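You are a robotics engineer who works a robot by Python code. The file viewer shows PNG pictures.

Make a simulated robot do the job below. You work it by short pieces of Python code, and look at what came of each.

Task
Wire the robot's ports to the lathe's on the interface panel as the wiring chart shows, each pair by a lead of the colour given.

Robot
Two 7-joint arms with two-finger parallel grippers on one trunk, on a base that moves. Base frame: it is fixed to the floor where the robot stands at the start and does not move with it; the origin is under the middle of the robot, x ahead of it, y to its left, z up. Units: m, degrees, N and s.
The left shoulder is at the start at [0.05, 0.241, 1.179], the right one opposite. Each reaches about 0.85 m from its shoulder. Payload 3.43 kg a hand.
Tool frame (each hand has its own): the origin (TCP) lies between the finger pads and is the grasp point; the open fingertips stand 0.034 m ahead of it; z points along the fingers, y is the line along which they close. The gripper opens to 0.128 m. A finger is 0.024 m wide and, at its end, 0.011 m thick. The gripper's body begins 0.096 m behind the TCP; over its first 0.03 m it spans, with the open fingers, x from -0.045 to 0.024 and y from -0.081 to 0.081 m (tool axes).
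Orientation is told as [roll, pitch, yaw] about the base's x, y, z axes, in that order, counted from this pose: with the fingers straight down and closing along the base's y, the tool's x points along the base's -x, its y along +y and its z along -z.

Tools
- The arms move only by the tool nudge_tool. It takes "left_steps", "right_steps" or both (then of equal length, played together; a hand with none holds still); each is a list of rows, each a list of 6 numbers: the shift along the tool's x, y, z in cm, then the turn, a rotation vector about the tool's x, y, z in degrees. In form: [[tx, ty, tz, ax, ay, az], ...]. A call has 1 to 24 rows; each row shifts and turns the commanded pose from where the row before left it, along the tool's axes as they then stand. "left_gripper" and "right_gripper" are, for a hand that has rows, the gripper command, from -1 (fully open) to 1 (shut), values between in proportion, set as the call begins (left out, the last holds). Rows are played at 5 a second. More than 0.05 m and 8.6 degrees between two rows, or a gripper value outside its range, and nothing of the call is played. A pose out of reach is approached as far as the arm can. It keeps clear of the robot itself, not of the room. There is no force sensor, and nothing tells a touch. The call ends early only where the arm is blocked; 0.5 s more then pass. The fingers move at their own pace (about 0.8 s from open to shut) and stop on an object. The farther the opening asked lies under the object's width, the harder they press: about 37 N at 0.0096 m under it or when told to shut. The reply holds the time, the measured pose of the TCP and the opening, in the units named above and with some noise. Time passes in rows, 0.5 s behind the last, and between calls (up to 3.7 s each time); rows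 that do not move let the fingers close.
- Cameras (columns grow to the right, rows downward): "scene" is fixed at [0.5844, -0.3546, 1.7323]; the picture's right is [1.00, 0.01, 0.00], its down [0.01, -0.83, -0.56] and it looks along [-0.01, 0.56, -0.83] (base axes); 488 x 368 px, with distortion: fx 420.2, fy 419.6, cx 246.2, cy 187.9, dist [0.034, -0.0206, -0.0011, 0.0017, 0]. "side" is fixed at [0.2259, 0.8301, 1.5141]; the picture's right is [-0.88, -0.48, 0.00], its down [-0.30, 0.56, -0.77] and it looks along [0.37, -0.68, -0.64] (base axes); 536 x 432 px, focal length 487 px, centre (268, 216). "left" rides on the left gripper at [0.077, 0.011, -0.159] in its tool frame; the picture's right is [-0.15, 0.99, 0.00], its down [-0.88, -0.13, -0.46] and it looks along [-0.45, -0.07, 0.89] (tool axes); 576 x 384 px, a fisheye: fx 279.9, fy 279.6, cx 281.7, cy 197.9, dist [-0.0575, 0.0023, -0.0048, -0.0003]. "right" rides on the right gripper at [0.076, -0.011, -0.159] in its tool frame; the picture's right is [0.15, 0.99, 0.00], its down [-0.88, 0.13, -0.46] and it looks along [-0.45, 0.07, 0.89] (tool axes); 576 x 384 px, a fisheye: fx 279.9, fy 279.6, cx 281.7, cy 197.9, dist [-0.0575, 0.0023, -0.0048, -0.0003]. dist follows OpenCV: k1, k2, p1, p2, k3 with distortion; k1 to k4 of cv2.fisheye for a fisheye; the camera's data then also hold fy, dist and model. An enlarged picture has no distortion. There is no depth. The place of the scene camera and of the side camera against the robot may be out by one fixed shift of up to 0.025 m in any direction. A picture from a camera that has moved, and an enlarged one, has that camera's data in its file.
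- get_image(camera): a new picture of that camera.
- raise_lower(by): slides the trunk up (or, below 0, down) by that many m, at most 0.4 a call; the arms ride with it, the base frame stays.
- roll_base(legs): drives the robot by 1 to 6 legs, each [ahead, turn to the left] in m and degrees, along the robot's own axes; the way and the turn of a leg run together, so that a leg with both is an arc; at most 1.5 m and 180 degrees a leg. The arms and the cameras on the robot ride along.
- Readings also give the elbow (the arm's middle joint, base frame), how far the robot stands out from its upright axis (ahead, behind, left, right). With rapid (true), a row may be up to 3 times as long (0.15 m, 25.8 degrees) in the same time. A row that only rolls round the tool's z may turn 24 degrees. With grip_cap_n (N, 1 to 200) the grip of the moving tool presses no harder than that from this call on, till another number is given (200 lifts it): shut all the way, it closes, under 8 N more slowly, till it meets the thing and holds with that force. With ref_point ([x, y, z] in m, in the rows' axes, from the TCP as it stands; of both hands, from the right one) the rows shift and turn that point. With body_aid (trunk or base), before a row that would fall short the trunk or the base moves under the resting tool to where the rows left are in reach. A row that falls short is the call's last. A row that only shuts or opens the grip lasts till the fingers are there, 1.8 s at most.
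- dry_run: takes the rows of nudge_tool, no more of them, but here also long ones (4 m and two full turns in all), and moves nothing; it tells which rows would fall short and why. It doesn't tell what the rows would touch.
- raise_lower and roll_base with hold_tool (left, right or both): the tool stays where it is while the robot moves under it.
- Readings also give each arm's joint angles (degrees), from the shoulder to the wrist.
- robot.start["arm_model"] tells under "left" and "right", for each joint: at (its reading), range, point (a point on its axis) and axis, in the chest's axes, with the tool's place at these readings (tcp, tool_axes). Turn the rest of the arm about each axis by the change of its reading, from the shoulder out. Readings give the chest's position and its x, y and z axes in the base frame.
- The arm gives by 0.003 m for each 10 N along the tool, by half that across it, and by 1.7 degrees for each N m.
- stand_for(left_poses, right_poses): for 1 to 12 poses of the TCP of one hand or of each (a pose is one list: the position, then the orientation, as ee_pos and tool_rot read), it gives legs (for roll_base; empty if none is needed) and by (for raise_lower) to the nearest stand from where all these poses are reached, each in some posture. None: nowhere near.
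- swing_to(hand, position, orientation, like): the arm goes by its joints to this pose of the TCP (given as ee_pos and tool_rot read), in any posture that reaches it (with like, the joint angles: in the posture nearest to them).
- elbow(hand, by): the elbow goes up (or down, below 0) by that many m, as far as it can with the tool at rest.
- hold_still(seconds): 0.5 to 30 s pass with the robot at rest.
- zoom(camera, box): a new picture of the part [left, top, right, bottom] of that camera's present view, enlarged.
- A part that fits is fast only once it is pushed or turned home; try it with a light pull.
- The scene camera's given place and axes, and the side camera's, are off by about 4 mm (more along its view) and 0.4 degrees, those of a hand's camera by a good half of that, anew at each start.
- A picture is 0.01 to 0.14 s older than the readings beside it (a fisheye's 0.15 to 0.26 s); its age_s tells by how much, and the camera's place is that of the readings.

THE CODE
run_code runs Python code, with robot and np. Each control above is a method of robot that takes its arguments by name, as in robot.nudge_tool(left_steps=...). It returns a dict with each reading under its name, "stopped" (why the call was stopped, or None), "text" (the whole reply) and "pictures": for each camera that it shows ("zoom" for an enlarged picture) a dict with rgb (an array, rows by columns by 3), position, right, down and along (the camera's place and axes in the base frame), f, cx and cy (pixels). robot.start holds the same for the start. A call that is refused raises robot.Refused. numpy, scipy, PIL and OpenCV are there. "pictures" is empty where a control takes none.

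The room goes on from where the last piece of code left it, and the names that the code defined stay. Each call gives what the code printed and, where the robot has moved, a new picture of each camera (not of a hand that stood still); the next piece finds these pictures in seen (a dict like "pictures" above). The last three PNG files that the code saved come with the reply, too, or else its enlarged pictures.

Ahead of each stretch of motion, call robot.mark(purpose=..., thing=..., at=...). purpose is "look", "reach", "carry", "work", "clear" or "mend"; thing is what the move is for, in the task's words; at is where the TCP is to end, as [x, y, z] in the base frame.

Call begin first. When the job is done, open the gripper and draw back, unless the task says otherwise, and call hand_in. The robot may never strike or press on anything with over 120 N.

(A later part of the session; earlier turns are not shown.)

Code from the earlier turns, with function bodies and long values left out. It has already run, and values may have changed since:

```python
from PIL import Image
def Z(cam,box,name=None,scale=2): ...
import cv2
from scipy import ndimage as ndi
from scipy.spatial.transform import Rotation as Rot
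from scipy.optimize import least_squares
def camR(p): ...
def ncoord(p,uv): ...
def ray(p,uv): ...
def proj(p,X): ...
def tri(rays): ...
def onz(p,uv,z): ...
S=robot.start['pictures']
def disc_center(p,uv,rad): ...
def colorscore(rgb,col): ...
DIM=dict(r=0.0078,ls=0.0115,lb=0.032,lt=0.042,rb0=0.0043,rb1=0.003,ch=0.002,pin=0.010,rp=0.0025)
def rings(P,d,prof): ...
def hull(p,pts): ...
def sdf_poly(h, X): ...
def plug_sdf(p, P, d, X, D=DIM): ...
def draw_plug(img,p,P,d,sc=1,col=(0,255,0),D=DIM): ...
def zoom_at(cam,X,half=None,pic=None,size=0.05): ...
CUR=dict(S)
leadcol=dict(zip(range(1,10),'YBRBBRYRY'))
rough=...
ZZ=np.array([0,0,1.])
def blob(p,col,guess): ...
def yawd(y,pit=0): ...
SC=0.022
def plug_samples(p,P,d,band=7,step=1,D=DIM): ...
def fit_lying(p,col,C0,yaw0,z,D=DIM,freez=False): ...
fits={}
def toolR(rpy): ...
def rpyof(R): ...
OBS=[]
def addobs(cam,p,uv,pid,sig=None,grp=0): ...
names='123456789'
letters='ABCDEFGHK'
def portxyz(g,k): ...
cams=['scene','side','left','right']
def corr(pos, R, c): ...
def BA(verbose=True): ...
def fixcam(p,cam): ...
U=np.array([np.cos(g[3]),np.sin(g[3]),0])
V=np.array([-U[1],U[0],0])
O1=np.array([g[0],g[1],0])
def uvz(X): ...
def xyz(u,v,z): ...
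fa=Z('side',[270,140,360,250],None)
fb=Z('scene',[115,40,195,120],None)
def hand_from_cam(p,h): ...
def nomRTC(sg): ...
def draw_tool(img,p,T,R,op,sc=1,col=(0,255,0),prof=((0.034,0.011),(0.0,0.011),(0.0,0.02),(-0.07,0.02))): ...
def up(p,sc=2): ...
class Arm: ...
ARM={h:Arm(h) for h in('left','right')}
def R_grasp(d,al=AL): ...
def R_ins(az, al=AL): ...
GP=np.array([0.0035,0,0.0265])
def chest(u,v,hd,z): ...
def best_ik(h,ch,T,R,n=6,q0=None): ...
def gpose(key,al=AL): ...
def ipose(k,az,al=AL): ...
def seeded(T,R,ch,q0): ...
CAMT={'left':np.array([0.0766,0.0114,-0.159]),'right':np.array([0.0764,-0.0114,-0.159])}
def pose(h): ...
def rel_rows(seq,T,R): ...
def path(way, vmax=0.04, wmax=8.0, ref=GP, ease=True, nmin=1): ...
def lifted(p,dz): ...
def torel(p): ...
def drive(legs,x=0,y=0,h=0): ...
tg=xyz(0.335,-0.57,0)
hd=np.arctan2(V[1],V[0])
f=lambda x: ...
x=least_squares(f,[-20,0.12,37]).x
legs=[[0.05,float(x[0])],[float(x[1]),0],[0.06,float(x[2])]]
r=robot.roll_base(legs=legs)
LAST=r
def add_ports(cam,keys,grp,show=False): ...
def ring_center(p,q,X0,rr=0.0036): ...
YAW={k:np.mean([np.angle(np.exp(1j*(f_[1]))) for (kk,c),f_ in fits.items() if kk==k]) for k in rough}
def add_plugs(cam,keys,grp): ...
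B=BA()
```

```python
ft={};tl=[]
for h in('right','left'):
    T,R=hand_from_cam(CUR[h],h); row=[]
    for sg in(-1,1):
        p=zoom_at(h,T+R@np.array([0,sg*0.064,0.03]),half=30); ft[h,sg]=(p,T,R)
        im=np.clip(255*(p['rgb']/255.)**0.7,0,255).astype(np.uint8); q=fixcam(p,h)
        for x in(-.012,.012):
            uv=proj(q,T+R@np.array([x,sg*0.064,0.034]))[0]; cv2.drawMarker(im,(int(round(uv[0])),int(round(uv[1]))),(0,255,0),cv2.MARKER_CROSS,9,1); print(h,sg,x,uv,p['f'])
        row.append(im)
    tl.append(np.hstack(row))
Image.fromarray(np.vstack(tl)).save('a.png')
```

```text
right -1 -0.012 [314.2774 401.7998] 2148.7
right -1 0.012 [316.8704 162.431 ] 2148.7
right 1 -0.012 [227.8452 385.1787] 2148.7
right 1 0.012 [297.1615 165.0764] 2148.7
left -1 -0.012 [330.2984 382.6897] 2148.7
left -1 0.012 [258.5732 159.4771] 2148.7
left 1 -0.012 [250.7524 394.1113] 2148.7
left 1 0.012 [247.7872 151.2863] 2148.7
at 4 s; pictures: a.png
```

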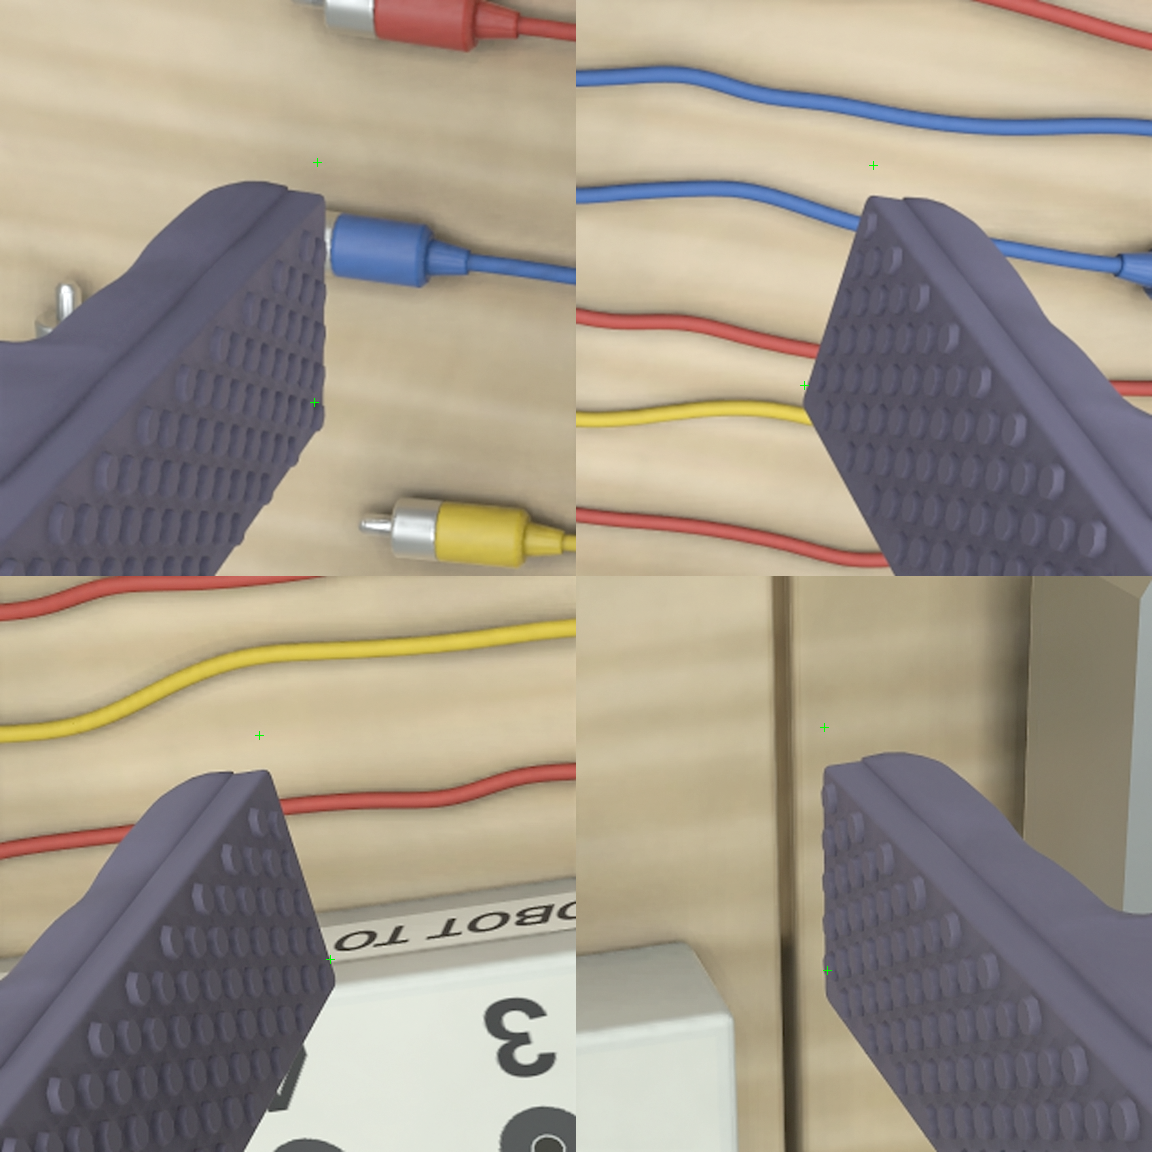

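```python
for h in('left','right'):
    T,R=hand_from_cam(CUR[h],h); print(h,R.T@(np.array(LAST[h+'_ee_pos'])-T)*1000)
def setframe():
    global U,V,O1
    g=B['g']; U=np.array([np.cos(g[3]),np.sin(g[3]),0]);V=np.array([-U[1],U[0],0]); O1=np.array([g[0],g[1],0])
setframe()
def chestnow(r): return np.array(r['chest position']),np.array(r['chest axes']).T
ch=chestnow(LAST); print(uvz(ch[0]))
def simpath(h,seq,q0,ch):
    a=ARM[h]; q=np.radians(q0); out=[]
    for T,R in seq:
        q,e=a.ik(ch[1].T@(T-ch[0]),ch[1].T@R,q,14,center=0.3); out.append((round(a.margin(q)),round(e*1000),np.degrees(q).round().astype(int).tolist()))
    return out
def at(uv,R): return xyz(*uv)-R@GP,R
a58=np.radians(58);a40=np.radians(42)
ga=gpose((9,'a'),a58)
for az in(0,30,60):
  for q0 in([85,27,-103,66,110,-98,38],[86,27,-105,66,-68,97,-142]):
    Ri=R_ins(az,a58); gb=at((0.525,0.2,0.843),R_grasp(V,a40))
    seq=path([lifted(ga,.1),ga,lifted(ga,.05),at((0.44,-0.1,0.95),Ri),ipose('8',az,a58),lifted(ipose('8',az,a58),.1),at((0.55,0.1,1.0),R_ins(100,0.3)),lifted(gb,.08),gb,lifted(gb,.08),lifted(ipose('K',80,a40),.05),ipose('K',80,a40)])
    o=simpath('right',seq,q0,ch); print(az,q0,len(seq))
    for x in o[::6]: print('    ',x)
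```

```text
left [-0.4414 -1.162  -1.68  ]
right [-0.4169 -0.8683 -1.8186]
[ 0.3353 -0.5701  1.1788]
0 [85, 27, -103, 66, 110, -98, 38] 70
     (8, 0, [92, 23, -102, 59, 116, -107, 36])
     (25, 0, [99, 36, -103, 89, 106, -90, 52])
     (10, 0, [98, 44, -103, 134, 52, -82, 95])
     (31, 0, [78, 24, -102, 112, 14, -84, 100])
     (31, 0, [91, 43, -90, 113, 52, -63, 51])
     (39, 0, [92, 36, -82, 68, 100, -76, -40])
     (17, 34, [96, 11, -83, 19, 95, -95, -106])
     (39, 0, [93, 16, -87, 42, 77, -73, -124])
     (48, 0, [78, 25, -94, 63, 43, -44, -119])
     (47, 0, [84, 24, -84, 63, 60, -63, -115])
     (38, 0, [84, 20, -73, 48, 83, -77, -96])
     (37, 0, [77, 27, -63, 53, 101, -78, -66])
0 [86, 27, -105, 66, -68, 97, -142] 70
     (9, 0, [93, 23, -105, 59, -62, 106, -144])
     (27, 0, [101, 35, -105, 89, -72, 88, -129])
     (10, 0, [102, 44, -107, 134, -127, 80, -83])
     (7, 0, [95, 18, -121, 112, -157, 79, -63])
     (31, 0, [108, 40, -111, 113, -125, 52, -119])
     (0, 206, [88, 35, -75, 68, -85, 80, -172])
     (0, 526, [95, 10, -74, 14, -91, 96, -172])
     (0, 560, [97, 17, -99, 46, -95, 69, -172])
     (0, 523, [105, 7, -147, 60, -92, 21, -172])
     (0, 518, [105, 19, -127, 63, -87, 41, -172])
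     (0, 455, [89, 21, -86, 49, -86, 71, -172])
     (0, 318, [73, 25, -54, 53, -87, 81, -172])
30 [85, 27, -103, 66, 110, -98, 38] 67
     (8, 0, [92, 23, -102, 59, 116, -107, 36])
     (25, 0, [98, 37, -101, 88, 108, -90, 43])
     (12, 0, [90, 60, -94, 132, 63, -63, 57])
     (26, 0, [66, 46, -88, 118, 17, -48, 65])
     (44, 0, [87, 49, -84, 100, 85, -49, 0])
     (6, 2, [96, 8, -81, 8, 101, -97, -90])
     (0, 11, [96, -1, -85, 2, 88, -85, -129])
     (48, 0, [89, 25, -92, 62, 61, -59, -123])
     (49, 0, [82, 27, -91, 67, 47, -50, -123])
     (44, 0, [85, 21, -78, 56, 72, -71, -106])
     (35, 0, [82, 21, -68, 46, 92, -80, -83])
     (42, 0, [69, 28, -61, 54, 101, -73, -64])
30 [86, 27, -105, 66, -68, 97, -142] 67
     (9, 0, [93, 23, -105, 59, -62, 106, -144])
     (26, 0, [99, 37, -103, 88, -71, 89, -138])
     (12, 0, [93, 60, -97, 132, -117, 61, -122])
     (2, 0, [64, 46, -85, 118, -162, 48, -117])
     (0, 32, [93, 49, -92, 100, -92, 45, -172])
     (0, 412, [94, 12, -68, 16, -91, 99, -172])
     (0, 569, [95, 6, -82, 16, -96, 86, -172])
     (0, 521, [108, 18, -131, 65, -96, 40, -172])
     (0, 515, [110, 8, -147, 64, -92, 23, -172])
     (0, 496, [96, 21, -104, 56, -86, 59, -172])
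     (0, 397, [83, 22, -70, 47, -86, 79, -172])
     (0, 312, [65, 25, -49, 54, -89, 78, -172])
60 [85, 27, -103, 66, 110, -98, 38] 65
     (8, 0, [92, 23, -102, 59, 116, -107, 36])
     (23, 0, [96, 36, -100, 84, 110, -92, 34])
     (26, 0, [86, 63, -87, 118, 91, -60, 17])
     (32, 0, [65, 59, -81, 112, 87, -27, -16])
     (54, 0, [77, 44, -69, 84, 106, -61, -38])
     (0, 27, [97, 4, -80, 2, 94, -97, -104])
     (37, 0, [93, 15, -86, 39, 77, -77, -116])
     (50, 0, [83, 27, -94, 66, 47, -48, -122])
     (48, 0, [83, 25, -86, 65, 56, -59, -118])
     (40, 0, [85, 20, -75, 50, 79, -75, -100])
     (36, 0, [79, 25, -65, 49, 98, -79, -72])
60 [86, 27, -105, 66, -68, 97, -142] 65
     (9, 0, [93, 23, -105, 59, -62, 106, -145])
     (24, 0, [97, 36, -102, 84, -69, 91, -146])
     (9, 0, [87, 63, -88, 118, -89, 60, -163])
     (0, 98, [76, 59, -94, 112, -90, 21, -172])
     (0, 194, [66, 39, -51, 84, -85, 70, -172])
     (0, 468, [95, 7, -68, 8, -96, 98, -172])
     (0, 526, [97, 16, -96, 43, -95, 73, -172])
     (0, 525, [110, 9, -147, 64, -91, 23, -172])
     (0, 509, [109, 15, -139, 66, -88, 31, -172])
     (0, 471, [92, 21, -92, 51, -86, 68, -172])
     (0, 347, [77, 24, -60, 50, -86, 81, -172])
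at 4 s; pictures: none, as the robot has not moved
```

```python
def gp_of(al,h=0.006): return np.array([-0.012-0.0025+h*np.cos(al),0,0.034-h*np.sin(al)])
def grasp_pose(C,d,al,h=0.006,sA=None):
    if sA is None: sA=0.024*np.sin(al)+0.005
    R=R_grasp(d,al); return C-(sA-SC)*d-R@gp_of(al,h),R
d9a=yawd(np.radians(-163.3))
ga=grasp_pose(B['P'][9,'a'],d9a,a58)
pre=lifted(ga,0.08)
a=ARM['right']; qn=np.radians(LAST['right_joint angles'])
q,e=a.ik(ch[1].T@(pre[0]-ch[0]),ch[1].T@pre[1],np.radians([90,27,-103,66,110,-98,38]),60,center=0.3); print(np.degrees(q),e)
def jline(h,q0,q1,ch):
    for s in np.linspace(0,1,11):
        T,R,Ps,As=ARM[h].fk(q0+(q1-q0)*s,True); W=lambda x:uvz(ch[0]+ch[1]@x).round(3)
        print(round(s,1),'tip',W(T+R@[0,0,.034]),'cam',W(T+R@CAMT[h]),'wrist',W(Ps[5]),'elbow',W(Ps[3]))
jline('right',qn,q,ch); qpre=q
print(uvz(LAST['left_ee_pos']),uvz(LAST['left_elbow']))
```

```text
[  95.6961   24.6911 -106.8327   62.6833  120.3982 -105.5364   37.2798] 5.772793437796983e-07
0.0 tip [ 0.331 -0.266  1.13 ] cam [ 0.342 -0.342  1.323] wrist [ 0.331 -0.266  1.4  ] elbow [ 0.617 -0.242  1.31 ]
0.1 tip [ 0.248 -0.329  1.151] cam [ 0.305 -0.326  1.351] wrist [ 0.336 -0.227  1.385] elbow [ 0.624 -0.238  1.299]
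0.2 tip [ 0.17  -0.339  1.226] cam [ 0.278 -0.272  1.391] wrist [ 0.344 -0.189  1.367] elbow [ 0.631 -0.235  1.289]
0.3 tip [ 0.115 -0.268  1.313] cam [ 0.274 -0.179  1.412] wrist [ 0.357 -0.152  1.346] elbow [ 0.638 -0.233  1.278]
0.4 tip [ 0.105 -0.13   1.358] cam [ 0.302 -0.072  1.392] wrist [ 0.372 -0.118  1.323] elbow [ 0.646 -0.231  1.267]
0.5 tip [0.149 0.027 1.33 ] cam [0.356 0.013 1.326] wrist [ 0.392 -0.086  1.297] elbow [ 0.653 -0.23   1.256]
0.6 tip [0.236 0.141 1.23 ] cam [0.421 0.046 1.237] wrist [ 0.414 -0.058  1.27 ] elbow [ 0.66  -0.229  1.245]
0.7 tip [0.341 0.171 1.094] cam [0.476 0.026 1.157] wrist [ 0.44  -0.033  1.241] elbow [ 0.668 -0.229  1.234]
0.8 tip [0.434 0.112 0.974] cam [ 0.512 -0.022  1.112] wrist [ 0.468 -0.012  1.211] elbow [ 0.675 -0.23   1.223]
0.9 tip [ 0.496 -0.004  0.911] cam [ 0.53  -0.067  1.106] wrist [0.499 0.005 1.181] elbow [ 0.682 -0.231  1.212]
1.0 tip [ 0.531 -0.125  0.923] cam [ 0.542 -0.087  1.127] wrist [0.532 0.018 1.152] elbow [ 0.69  -0.232  1.202]
[-0.0063 -0.171   1.146 ] [-0.1387 -0.4441  1.3687]
at 4 s; pictures: none, as the robot has not moved
```

```python
def ins_pose(k,az,al,dz=0,sA=None):
    if sA is None: sA=0.024*np.sin(al)+0.005
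    R=R_ins(az,al); return portxyz(B['g'],k)+(sA+dz)*ZZ-R@gp_of(al),R
T,R=pose('right')
def dry(h,seq,T=None,R=None,every=1):
    if T is None: T,R=pose(h)
    s=seq[::-every][::-1]
    while len(s)>24: every+=1; s=seq[::-every][::-1]
    return robot.dry_run(**{h+'_steps':rel_rows(s,T,R)})['text']
for al in(55,58,62):
  for az in(-15,0,20,40):
    al_=np.radians(al); ga=grasp_pose(B['P'][9,'a'],d9a,al_); Ri=R_ins(az,al_)
    seq=path([(T,R),lifted(ga,.05),ga])+path([ga,lifted(ga,.03),at((0.46,-0.17,0.93),R_ins(az/2,0.2)),ins_pose('8',az,al_,0.03)])+[ins_pose('8',az,al_)]
    print(al,az,len(seq),dry('right',seq,T,R))
```

```text
55 -15 27 every row is in reach
55 0 27 every row is in reach
55 20 27 every row is in reach
55 40 28 every row is in reach
58 -15 27 every row is in reach
58 0 27 every row is in reach
58 20 27 right hand would fall short: row 14 (row 14: joint 5 at its end (1 is at the shoulder); short by 0.022 m and 2.0 degrees; another posture of the arm reaches the last pose; with body_aid the robot looks for a place from which the rows are in reach)
58 40 28 every row is in reach
62 -15 27 every row is in reach
62 0 27 every row is in reach
62 20 27 right hand would fall short: row 13, 14 (row 13: joint 5 at its end (1 is at the shoulder); short by 0.011 m and 3.0 degrees; another posture of the arm reaches the last pose; with body_aid the robot looks for a place from which the rows are in reach)
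62 40 28 every row is in reach
at 4 s; pictures: scene, side
```

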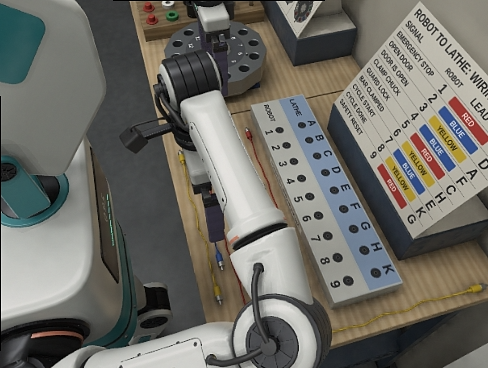

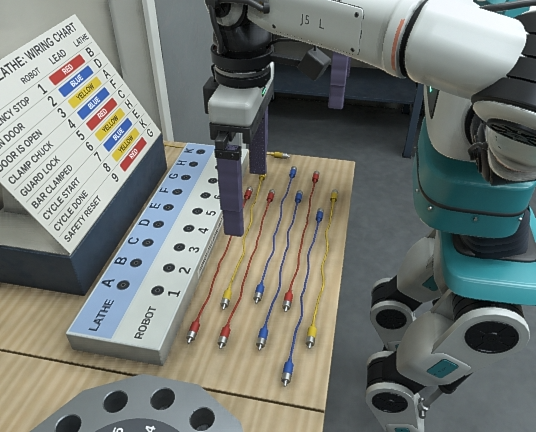

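```python
LOG=[]
def gcmd(op): return float(1-2*op/0.128)
def move(h,seq,grip=None,show=True,**kw):
    global LAST
    T,R=pose(h); rows=rel_rows(seq,T,R)
    for i in range(0,len(rows),24):
        a_={h+'_steps':rows[i:i+24]}
        if grip is not None and i==0: a_[h+'_gripper']=grip
        r=robot.nudge_tool(**a_,**kw); LAST=r
        if r['stopped']: print('STOPPED',r['stopped'],r['text']); break
    T,R=pose(h); e=T-seq[-1][0]; er=np.degrees(Rot.from_matrix(seq[-1][1].T@R).as_rotvec())
    LOG.append((h,R.T@(np.array(r[h+'_ee_pos'])-T)))
    if show: print(f"t={r['clock']} rows={len(rows)} err(uvz mm)={np.array([e@U,e@V,e[2]]).round(4)*1000} rot={er.round(2)} open={r[h+'_opening']} q={r[h+'_joint angles']} chest z={r['chest position'][2]}")
    return r
def mark(purpose,thing,p): robot.mark(purpose=purpose,thing=thing,at=[round(float(v),4) for v in p[0]])
a55=np.radians(55)
ga=grasp_pose(B['P'][9,'a'],d9a,a55)
seq=path([pose('right'),lifted(ga,.09),lifted(ga,.03)])
print(dry('right',seq))
mark('reach','yellow lead, plug for port 8',ga)
r=move('right',seq,grip=gcmd(0.030))
```

```text
every row is in reach
t=7.1 rows=12 err(uvz mm)=[0.7 0.6 0.1] rot=[-0.02  0.17  0.08] open=0.0299 q=[91.5, 20.3, -112.3, 54.6, -57.4, 103.3, -148.4] chest z=1.1764
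at 7 s; pictures: scene, right, side
```

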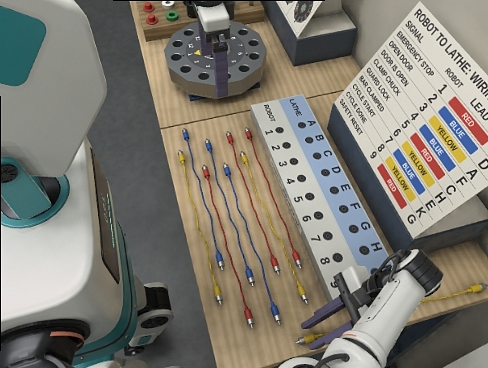

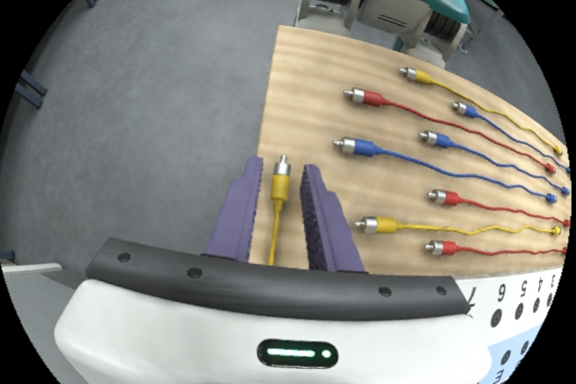

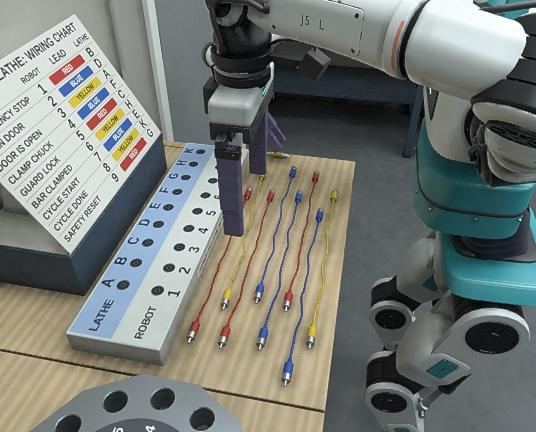

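```python
CUR.update(seen)
add_plugs('right',[(9,'a'),(1,'b'),(2,'b'),(3,'b'),(4,'b'),(5,'b'),(6,'b'),(7,'b'),(8,'b')],2)
add_ports('right','654',2)
B=BA(); setframe()
T,R=pose('right')
def show_tool(h,X,cams=('scene','side'),op=None,plugs=(),size=0.045,name='a.png',ports=()):
    T,R=hand_from_cam(CUR[h],h); ims=[];ps={}
    op=op or LAST[h+'_opening']
    for cam in (h,)+tuple(cams):
        p=zoom_at(cam,X,size=size if cam==h else 0.03); ps[cam]=p; q=fixcam(p,cam); sc=1 if cam==h else 1.5
        im=np.array(Image.fromarray(p['rgb']).resize((int(p['rgb'].shape[1]*sc),int(p['rgb'].shape[0]*sc)),Image.LANCZOS))
        im=np.clip(255*(im/255.)**0.8,0,255).astype(np.uint8)
        for sg in(-1,1):
            for x in(-1,1):
                uv=(proj(q,T+R@np.array([FT[0]+x*FT[1],sg*op/2,FT[2]]))[0]+.5)*sc-.5; cv2.drawMarker(im,(int(round(uv[0])),int(round(uv[1]))),(0,255,0),cv2.MARKER_CROSS,9,1)
        for P,d in plugs: draw_plug(im,q,P,d,sc,(255,0,255))
        for k in ports:
            uv=(proj(q,portxyz(B['g'],k))[0]+.5)*sc-.5; cv2.drawMarker(im,(int(round(uv[0])),int(round(uv[1]))),(255,0,0),cv2.MARKER_CROSS,9,1)
        ims.append(im)
    H=max(i.shape[0] for i in ims); Image.fromarray(np.hstack([np.pad(i,((0,H-i.shape[0]),(0,0),(0,0))) for i in ims])).save(name); return ps
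FT=np.array([-0.0027,0.0113,0.034])
ps=show_tool('right',B['P'][9,'a']+0.015*ZZ,plugs=[(B['P'][9,'a']+SC*d9a,d9a)])
```

```text
right [((9, 'a'), array([-1.4,  1.1]), np.float64(0.33)), ((1, 'b'), array([-0.3,  0.1]), np.float64(0.38)), ((2, 'b'), array([-0.5, -0.6]), np.float64(0.3)), ((3, 'b'), array([-1. ,  0.6]), np.float64(0.31)), ((4, 'b'), array([-1.2, -0.2]), np.float64(0.29)), ((5, 'b'), array([-1.6,  0.9]), np.float64(0.27)), ((6, 'b'), array([-1.5, -0.5]), np.float64(0.28)), ((7, 'b'), array([-1.9,  0.1]), np.float64(0.33)), ((8, 'b'), array([-1.9, -0.6]), np.float64(0.31))]
right [('6', np.float64(11.4), array([-1.5, -0.6])), ('5', np.float64(7.4), array([-1.2, -0.3])), ('4', np.float64(8.2), array([-0.8, -0.3]))]
rms 0.3509931292669201
scene [-0.5358  0.5207  0.2373] [0.1646 0.224  0.0125]
side [-1.0371 -0.1901 -1.779 ] [-0.0142  0.0344 -0.074 ]
left [ 0.7614 -0.6589  0.0709] [0.0743 0.1322 0.2414]
right [-0.2825 -1.0027 -2.7606] [ 0.091   0.1188 -0.146 ]
shift [0.0049 0.0113 0.0047] grid [ 0.6732  0.4317  0.8809 -1.2726  0.0562  0.0643] -72.91178819294284 sd [0.0011 0.0012 0.0012 0.0015 0.0001 0.0001 0.0012] zplug 0.8428015910449691
at 7 s; pictures: none, as the robot has not moved
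```

View /workdir/runs/start0/a.png

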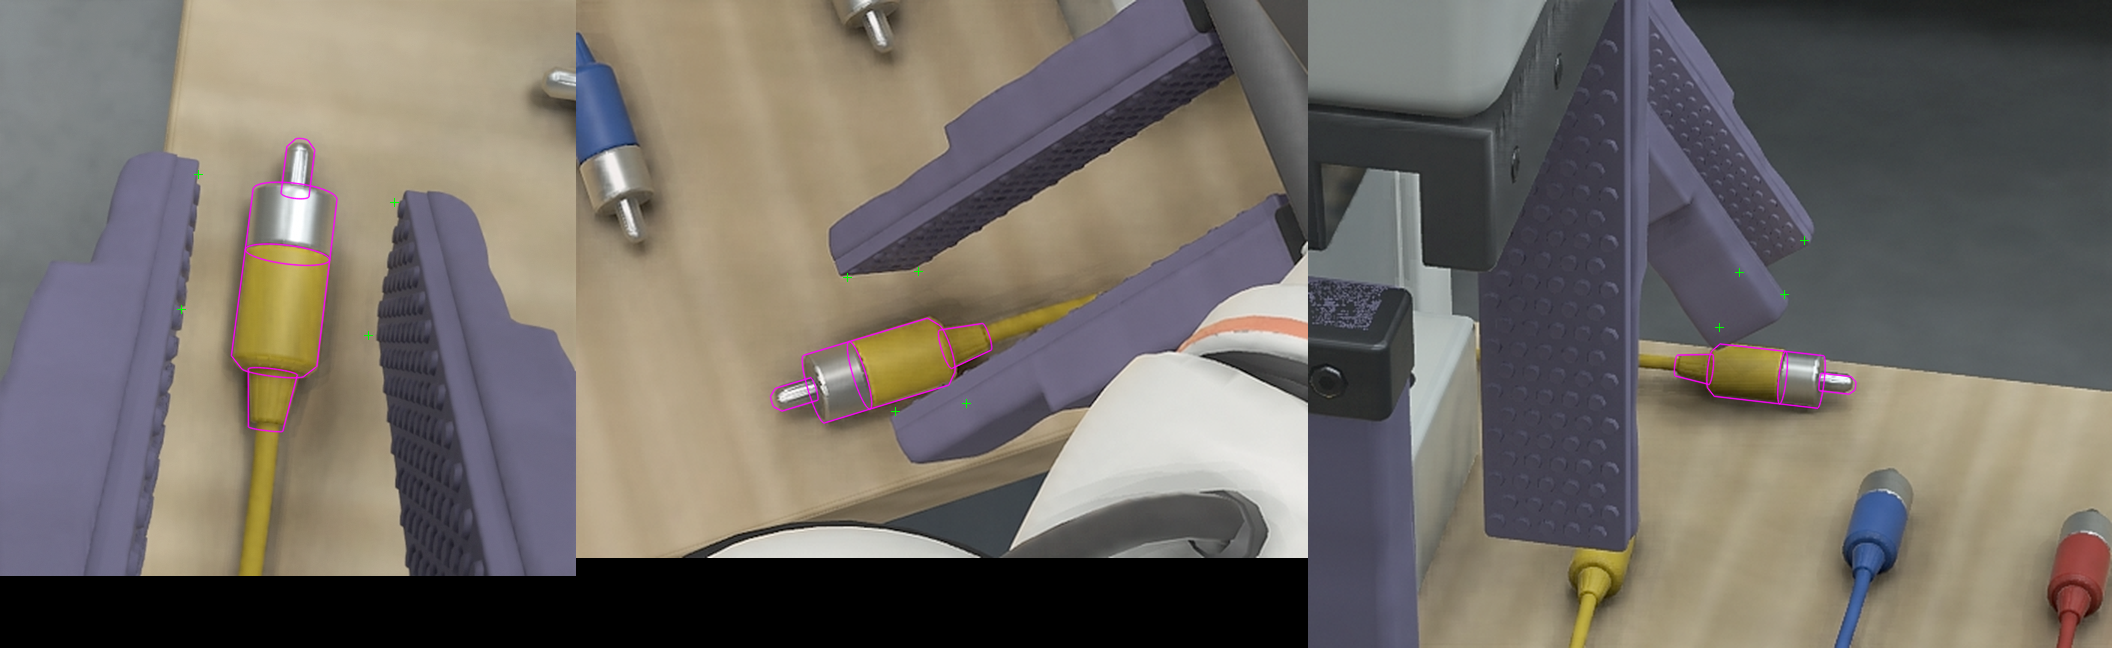

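```python
def addft(cam,p,uv,h,T,R,sg,sx,op,grp,sigmm=0.4):
    n=ncoord(p,uv)[0]; d=np.linalg.norm(T-p['position'])
    OBS.append(dict(cam=cam,pos=np.array(p['position']),R=camR(p),n=n,pid='ft',sig=sigmm/1000/d,grp=grp,ft=(T,R,sg,sx,op),h=h))
for (h,sg,sx),uv in {('right',-1,1):(323,197),('right',-1,-1):(321,428),('right',1,1):(294,197),('right',1,-1):(227,402),('left',-1,1):(269,195),('left',-1,-1):(335,406),('left',1,1):(249,192),('left',1,-1):(250,420)}.items():
    p,T_,R_=ft[h,sg]; addft(h,p,uv,h,T_,R_,sg,sx,0.128,1,0.25)
T,R=pose('right')
addft('right',ps['right'],(198,160),'right',T,R,-1,1,0.0299,2,0.25); addft('right',ps['right'],(406,192),'right',T,R,1,1,0.0299,2,0.25)
addft('scene',ps['scene'],((841-576)/1.5,275/1.5),'right',T,R,1,1,0.0299,2,0.6); addft('scene',ps['scene'],((917-576)/1.5,269/1.5),'right',T,R,1,-1,0.0299,2,0.8)
addft('side',ps['side'],((1809-1308)/1.5,247/1.5),'right',T,R,-1,1,0.0299,2,0.8)
T1,R1=hand_from_cam(CUR['left'],'left')
addft('side',ps['side'],((1485-1308)/1.5,534/1.5),'left',T1,R1,-1,-1,0.128,1,0.6); addft('side',ps['side'],((1625-1308)/1.5,551/1.5),'left',T1,R1,-1,1,0.128,1,0.6)
T0,R0_=hand_from_cam(S['left'],'left')
addft('side',fa,(773/2,318/2),'left',T0,R0_,-1,-1,0.128,0,0.6); addft('side',fa,(895/2,348/2),'left',T0,R0_,-1,1,0.128,0,0.8)
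addft('scene',fb,(526/2,250/2),'left',T0,R0_,1,1,0.128,0,0.7); addft('scene',fb,(613/2,250/2),'left',T0,R0_,1,-1,0.128,0,0.9)
def BA(verbose=True):
    keys=sorted({o['pid'] for o in OBS if isinstance(o['pid'],tuple)},key=str)
    grps=sorted({(o['cam'],o['grp']) for o in OBS if o['cam'] in('left','right')})
    def unpack(x):
        C={c:x[6*i:6*i+6] for i,c in enumerate(cams)}; sh=x[24:27]; g=x[27:33]; zp=x[33]; F=x[34:38]
        P={k:np.array([x[38+2*i],x[39+2*i],zp]) for i,k in enumerate(keys)}
        n0=38+2*len(keys); G={k:x[n0+6*i:n0+6*i+6] for i,k in enumerate(grps)}
        return C,sh,g,zp,P,G,F
    def f(x,det=False):
        C,sh,g,zp,P,G,F=unpack(x); r=[]; rc={}
        for o in OBS:
            hand=o['cam'] in('left','right'); useG=hand and 'ft' not in o; kk=(o['cam'],o['grp'] if useG else -1)
            if kk not in rc:
                c=C[o['cam']]+(G[o['cam'],o['grp']] if useG else 0); rc[kk]=(c[:3],Rot.from_rotvec(c[3:]).as_matrix())
            pos=o['pos']+o['R']@rc[kk][0]; R=o['R']@rc[kk][1]
            if not hand: pos=pos+sh
            if 'ft' in o:
                T_,R_,sg,sx,op=o['ft']; X=T_+R_@np.array([F[0]+sx*F[1],sg*(op/2+F[3]),F[2]])
            else: X=P[o['pid']] if isinstance(o['pid'],tuple) else portxyz(g,o['pid'])
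            q=R.T@(X-pos); r+=list((q[:2]/q[2]-o['n'])/o['sig'])
        if det: return np.array(r).reshape(-1,2)
        for c in cams:
            s=1 if c in('scene','side') else 0.55
            r+=list(C[c][:3]/(np.array([.003,.003,.005])*s))+list(C[c][3:]/(np.radians(0.3)*s))
        for k in grps: r+=list(G[k][:3]/0.0002)+list(G[k][3:]/np.radians(0.04))
        r+=list(sh/0.015)+list((F-[0,0.0115,0.034,0.0003])/[0.003,0.001,0.002,0.0007])
        return np.array(r)
    x0=np.r_[np.concatenate([B['C'][c] for c in cams]),B['sh'],B['g'],B['zp'],0,0.0115,0.034,0,np.concatenate([B['P'][k][:2] for k in keys]),np.zeros(6*len(grps))]
    r=least_squares(f,x0,x_scale=0.001,loss='soft_l1',f_scale=2)
    C,sh,g,zp,P,G,F=unpack(r.x)
    cov=np.linalg.inv(r.jac.T@r.jac); sdv=np.sqrt(np.diag(cov))
    if verbose:
        print('rms',np.sqrt(np.mean(f(r.x,True)**2)))
        for c in cams: print(c,C[c][:3]*1000,np.degrees(C[c][3:]))
        print('shift',sh,'grid',g,np.degrees(g[3]),'sd',sdv[27:38],'zplug',zp,'F',F)
    return dict(C=C,sh=sh,g=g,zp=zp,P=P,G=G,F=F,res=f(r.x,True))
B=BA(); setframe(); FT=B['F'][:3]
for o,r_ in zip(OBS,B['res']):
    if 'ft' in o: print(o['cam'],o['h'],o['ft'][2:],r_.round(1))
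print(LOG)
```

```text
rms 0.4853872497945048
scene [-0.8953  0.6917 -0.2869] [0.1551 0.2146 0.0779]
side [-1.526  -0.1271 -1.7861] [-0.008   0.1019 -0.0671]
left [ 0.9669 -0.508  -0.1228] [0.0621 0.0839 0.2718]
right [-1.1828 -0.6285 -3.0104] [ 0.1104  0.1705 -0.124 ]
shift [0.0058 0.0114 0.0051] grid [ 0.6737  0.4315  0.8811 -1.2734  0.0562  0.0643] -72.9614005298582 sd [0.0006 0.0004 0.0008 0.0009 0.     0.0001 0.0008 0.0006 0.0001 0.0008 0.0002] zplug 0.8431183691231191 F [-0.002   0.0117  0.0352  0.0009]
right right (-1, 1, 0.128) [0.1 0.2]
right right (-1, -1, 0.128) [-0.2 -1.3]
right right (1, 1, 0.128) [-0.5  0.2]
right right (1, -1, 0.128) [-0.2  1.1]
left left (-1, 1, 0.128) [-0.1  0.1]
left left (-1, -1, 0.128) [ 0.5 -0.1]
left left (1, 1, 0.128) [-0.7 -0.7]
left left (1, -1, 0.128) [-0.1 -0.3]
right right (-1, 1, 0.0299) [0.  0.9]
right right (1, 1, 0.0299) [-0.2 -0.1]
scene right (1, 1, 0.0299) [-1.1 -0.6]
scene right (1, -1, 0.0299) [-1.8 -0.6]
side right (-1, 1, 0.0299) [-0.  -1.9]
side left (-1, -1, 0.128) [-0.1 -1. ]
side left (-1, 1, 0.128) [-0.5 -1.1]
side left (-1, -1, 0.128) [-0.4  0.2]
side left (-1, 1, 0.128) [-0.9  1.2]
scene left (1, 1, 0.128) [-1.5 -0.7]
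scene left (1, -1, 0.128) [ 1.5 -0.3]
[('right', array([ 0.0004,  0.0012, -0.0013]))]
at 7 s; pictures: none, as the robot has not moved
```

```python
def gp_of(al,h=0.0058): return np.array([FT[0]-FT[1]+h*np.cos(al),0,FT[2]-h*np.sin(al)])
def sA_of(al): return 0.0234*np.sin(al)+0.005
def grasp_pose(C,d,al,h=0.0058,sA=None):
    if sA is None: sA=sA_of(al)
    R=R_grasp(d,al); return C-(sA-SC)*d-R@gp_of(al,h),R
def locate(h,key_col,C0,yaw0,z=None):
    p=zoom_at(h,C0,size=0.04); q=fixcam(p,h)
    C,yw,e=fit_lying(q,key_col,C0,yaw0,C0[2] if z is None else z); return C,yw,e
def grip(h,g,**kw):
    global LAST
    LAST=robot.nudge_tool(**{h+'_steps':[[0,0,0,0,0,0]],h+'_gripper':g},**kw); pose(h)
    print('t',LAST['clock'],'opening',LAST[h+'_opening'],LAST['stopped'])
C,yw,e=locate('right','Y',B['P'][9,'a'],np.radians(-163.3)); print((C-B['P'][9,'a'])*1000,np.degrees(yw),e)
d9a=yawd(yw); ga=grasp_pose(C,d9a,a55)
r=move('right',path([pose('right'),ga],vmax=0.015))
mark('reach','yellow lead, plug for port 8',ga)
grip('right',1.0)
CUR.update({c:robot.get_image(camera=c)['pictures'][c] for c in('scene','side')})
ps=show_tool('right',C,plugs=[(C+SC*d9a,d9a)],name='g1.png')
```

```text
[0.4859 0.0635 0.    ] -163.21654001102425 0.3212696289000597
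t=8.2 rows=4 err(uvz mm)=[-1.1 -0.9  0.4] rot=[-0.06  0.12  0.14] open=0.0299 q=[88.7, 19.5, -112.6, 53.3, -58.6, 101.1, -149.3] chest z=1.1764
t 9.0 opening 0.0134 None
at 9 s; pictures: scene, right, side
```

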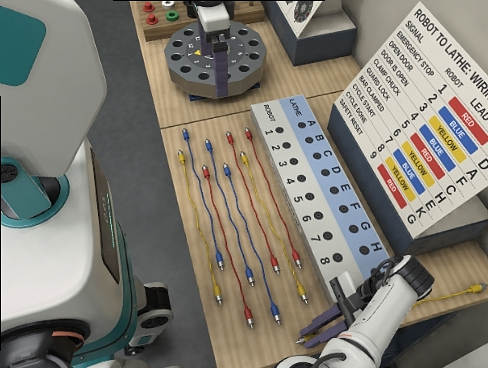

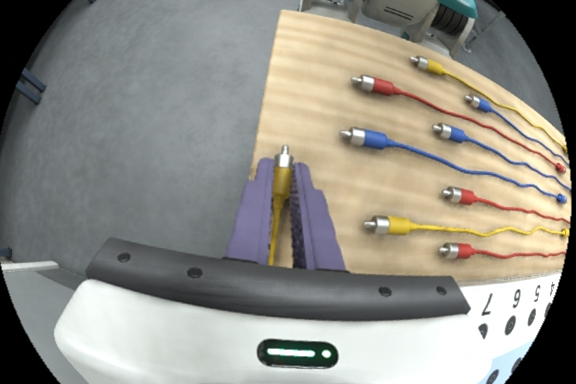

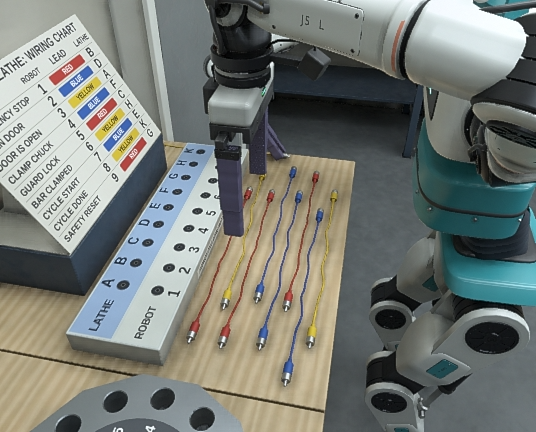

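View /workdir/runs/start0/g1.png

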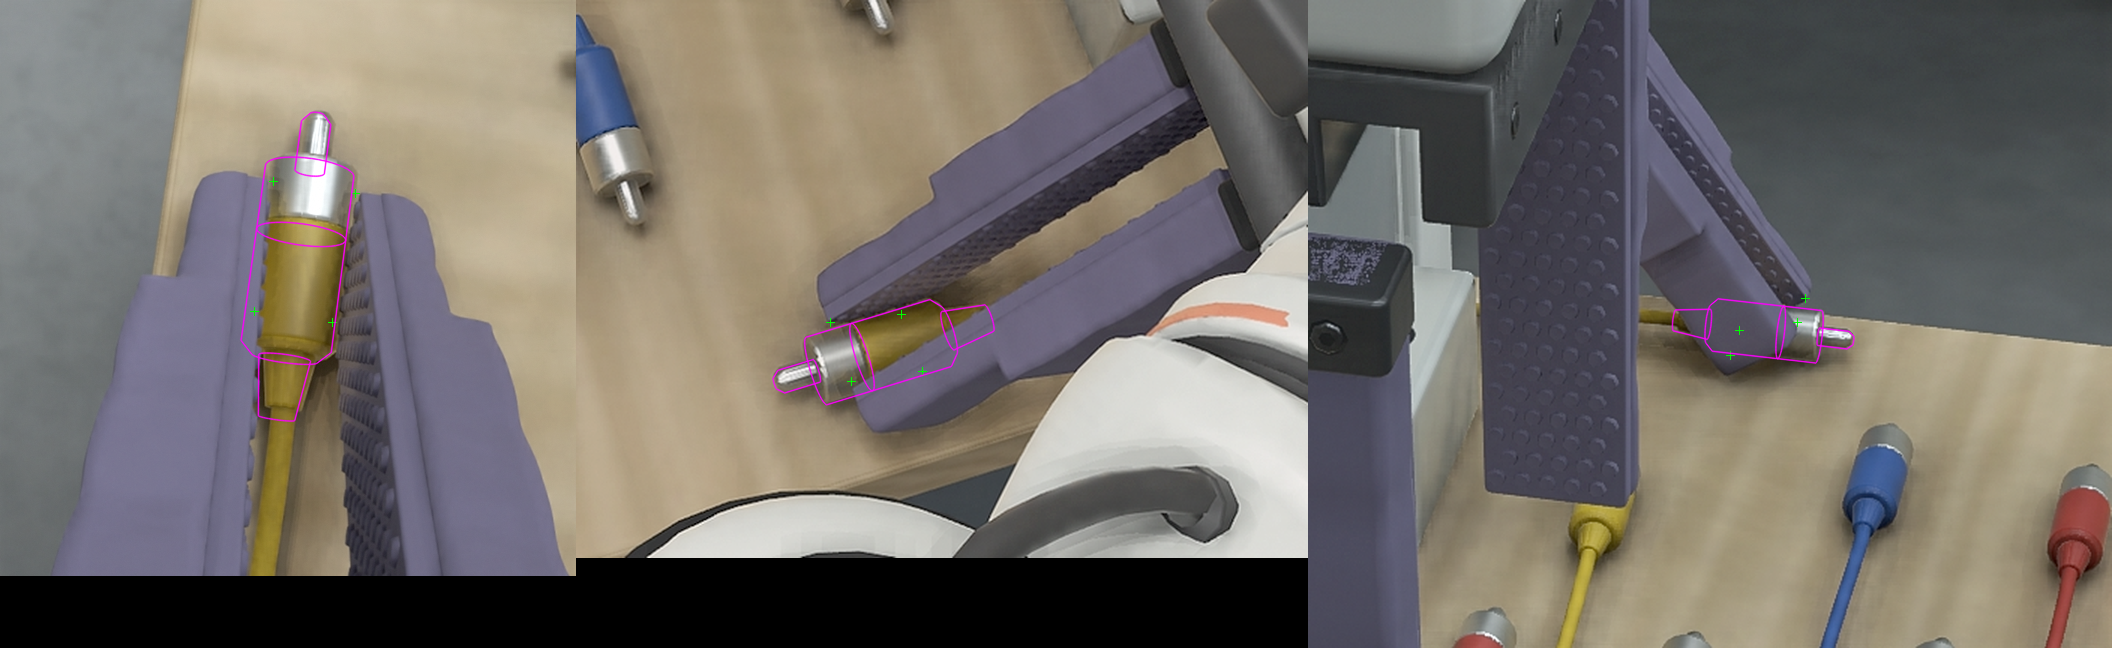

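```python
T,R=pose('right'); HELD=dict(P=R.T@(C+SC*d9a-T),d=R.T@d9a); HELD['P'][1]=0; HELD['d'][1]=0; HELD['d']/=np.linalg.norm(HELD['d']); print(HELD)
def over(k,az,dz,H=None):
    # pose that puts the held plug upright with its sleeve face dz above port k
    H=H or HELD; al=np.arctan2(H['d'][0],H['d'][2]); R=R_ins(az,al)
    d=R@H['d']; ax=np.cross(d,-ZZ); R=Rot.from_rotvec(ax).as_matrix()@R
    return portxyz(B['g'],k)+dz*ZZ-R@H['P'],R
def atg(uv,R,al): return xyz(*uv)-R@gp_of(al),R
tgt=over('8',0,0.018)
way=[(T,R),atg((0.528,-0.125,0.868),R_ins(0,np.radians(-28)),a55),atg((0.49,-0.168,0.915),R_ins(0,np.radians(2)),a55),atg((0.42,-0.075,0.945),R_ins(0,np.radians(42)),a55),lifted(tgt,0.015),tgt]
seq=path(way,ref=gp_of(a55)); print(len(seq),dry('right',seq+[over('8',0,-0.003)]))
for s in seq: print(uvz(s[0]+s[1]@(HELD['P']+0.01*HELD['d'])).round(3),end=' ')
```

```text
{'P': array([0.0089, 0.    , 0.0451]), 'd': array([0.819 , 0.    , 0.5738])}
14 every row is in reach
[ 0.529 -0.154  0.856] [ 0.524 -0.167  0.87 ] [ 0.515 -0.181  0.88 ] [ 0.504 -0.192  0.887] [ 0.493 -0.196  0.892] [ 0.484 -0.189  0.897] [ 0.472 -0.175  0.901] [ 0.459 -0.154  0.906] [ 0.445 -0.13   0.909] [ 0.43  -0.101  0.911] [ 0.414 -0.067  0.911] [ 0.401 -0.027  0.909] [0.393 0.    0.902] [0.393 0.    0.889]
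at 9 s; pictures: scene, side
```

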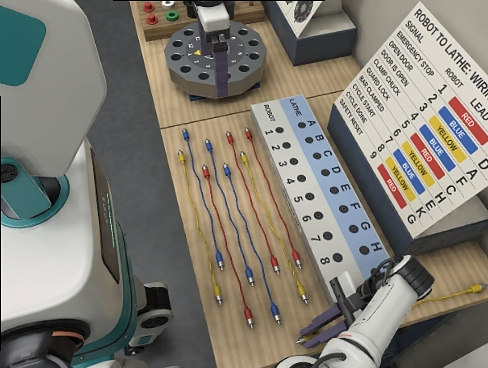

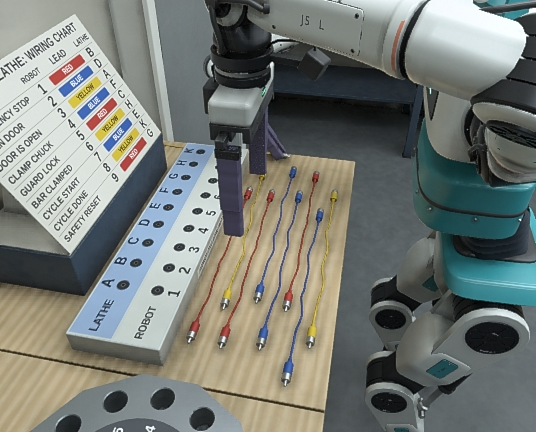

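```python
def refresh():
    for c in('scene','side','left','right'): CUR[c]=robot.get_image(camera=c)['pictures'][c]
def show(h,X,cams=('scene','side'),plugs=(),ports=(),name='a.png',size=0.035,ft=False):
    T,R=hand_from_cam(CUR[h],h); ims=[];ps={}
    for cam in (h,)+tuple(cams):
        p=zoom_at(cam,X,size=size if cam==h else 0.03); ps[cam]=p; q=fixcam(p,cam)
        if cam==h: sc=1; c0=(0,0)
        else: sc=2
        im=np.array(Image.fromarray(p['rgb']).resize((int(p['rgb'].shape[1]*sc),int(p['rgb'].shape[0]*sc)),Image.LANCZOS))
        im=np.clip(255*(im/255.)**0.85,0,255).astype(np.uint8)
        for P,d in plugs: draw_plug(im,q,P,d,sc,(255,0,255))
        for k in ports:
            uv=(proj(q,portxyz(B['g'],k))[0]+.5)*sc-.5; cv2.drawMarker(im,(int(round(uv[0])),int(round(uv[1]))),(255,0,0),cv2.MARKER_CROSS,9,1)
        if cam!=h:
            uv=(proj(q,X)[0]*sc).astype(int); x0=np.clip(uv[0]-200,0,im.shape[1]-400); y0=np.clip(uv[1]-288,0,im.shape[0]-576); im=im[y0:y0+576,x0:x0+400]
        ims.append(im)
    Image.fromarray(np.hstack(ims)).save(name); return ps
def held_world(h):
    T,R=hand_from_cam(CUR[h],h); return T+R@HELD['P'],R@HELD['d']
mark('carry','yellow lead, plug for port 8',over('8',0,0))
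r=move('right',seq); refresh()
ps=show('right',portxyz(B['g'],'8')+0.015*ZZ,cams=('scene','left'),plugs=[held_world('right')],ports='8')
```

```text
t=12.3 rows=14 err(uvz mm)=[-0.   1.6  0.2] rot=[ 0.12 -0.13  0.1 ] open=0.0134 q=[102.2, 15.3, -124.7, 114.2, -149.0, 75.8, -59.1] chest z=1.1813
at 13 s; pictures: scene, right, side, a.png
```

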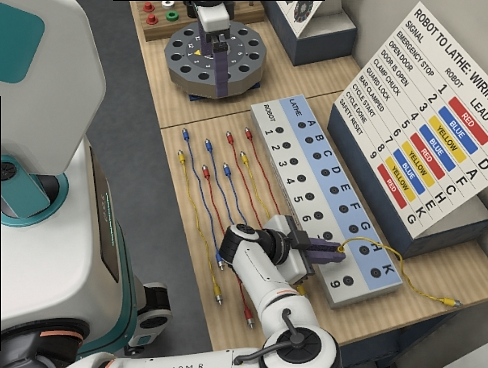

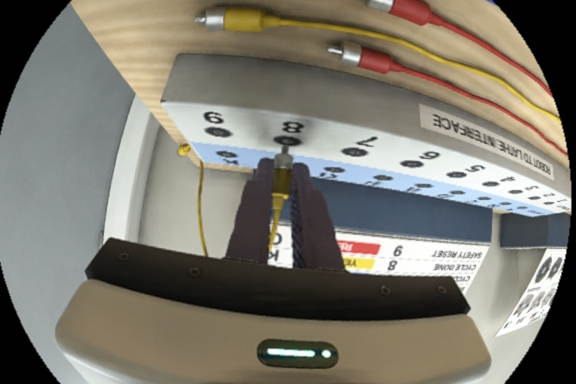

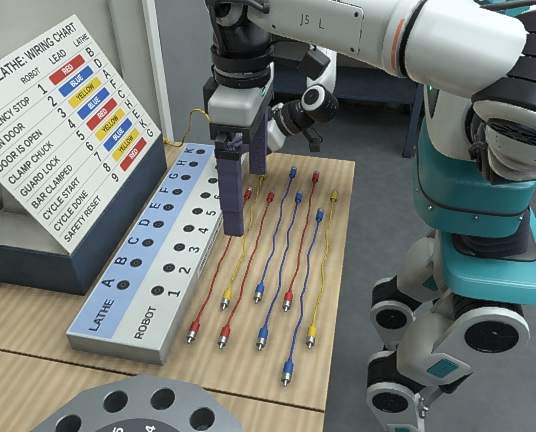

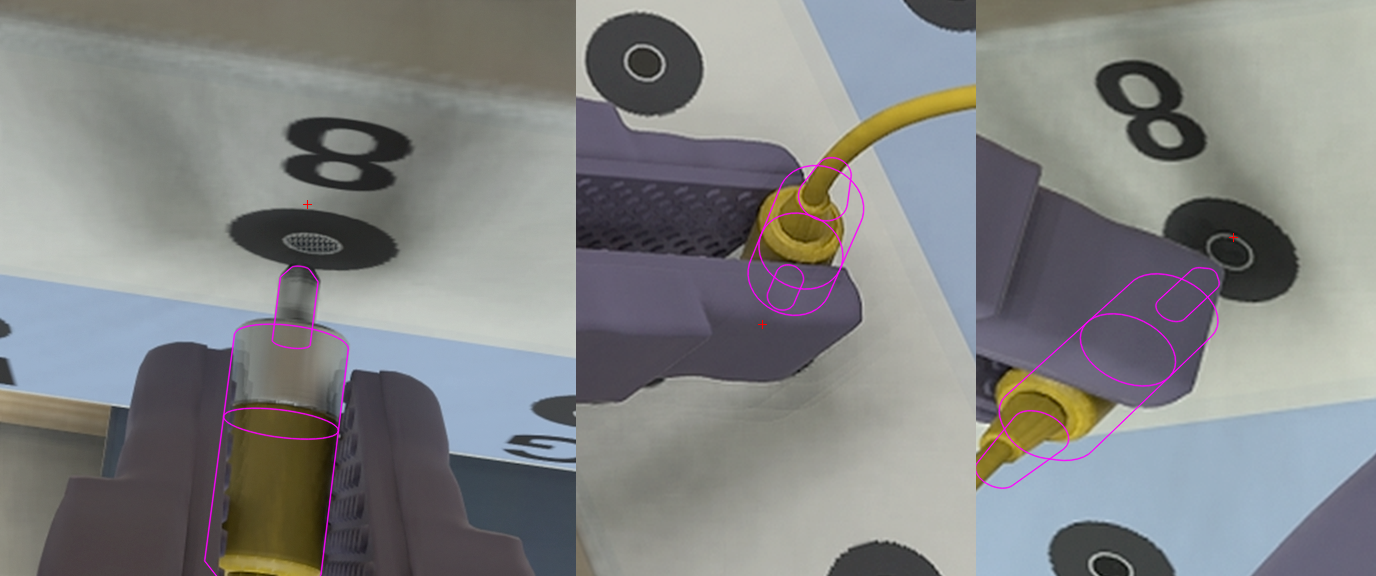

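```python
old=CUR['right']['position'].copy(); refresh(); print((CUR['right']['position']-old)*1000,CUR['right']['age_s'])
ps=show('right',portxyz(B['g'],'8')+0.015*ZZ,cams=('scene','left'),plugs=[held_world('right')],ports='8')
im=cv2.resize(CUR['right']['rgb'],None,fx=2.5,fy=2.5,interpolation=cv2.INTER_CUBIC); q=fixcam(CUR['right'],'right')
for X in [portxyz(B['g'],k) for k in names+letters]+list(B['P'].values()):
    uv=(proj(q,X)[0]+.5)*2.5-.5; cv2.drawMarker(im,(int(round(uv[0])),int(round(uv[1]))),(0,255,0),cv2.MARKER_CROSS,9,1)
Image.fromarray(im[:700]).save('b.png')
p=Z('scene',[320,200,480,320],'c.png',2)
print(LOG)
```

```text
[0. 0. 0.] 0.185
[('right', array([ 0.0004,  0.0012, -0.0013])), ('right', array([-0.0005,  0.0009, -0.0017])), ('right', array([ 0.0002, -0.    , -0.0001]))]
at 13 s; pictures: a.png, b.png, c.png
```

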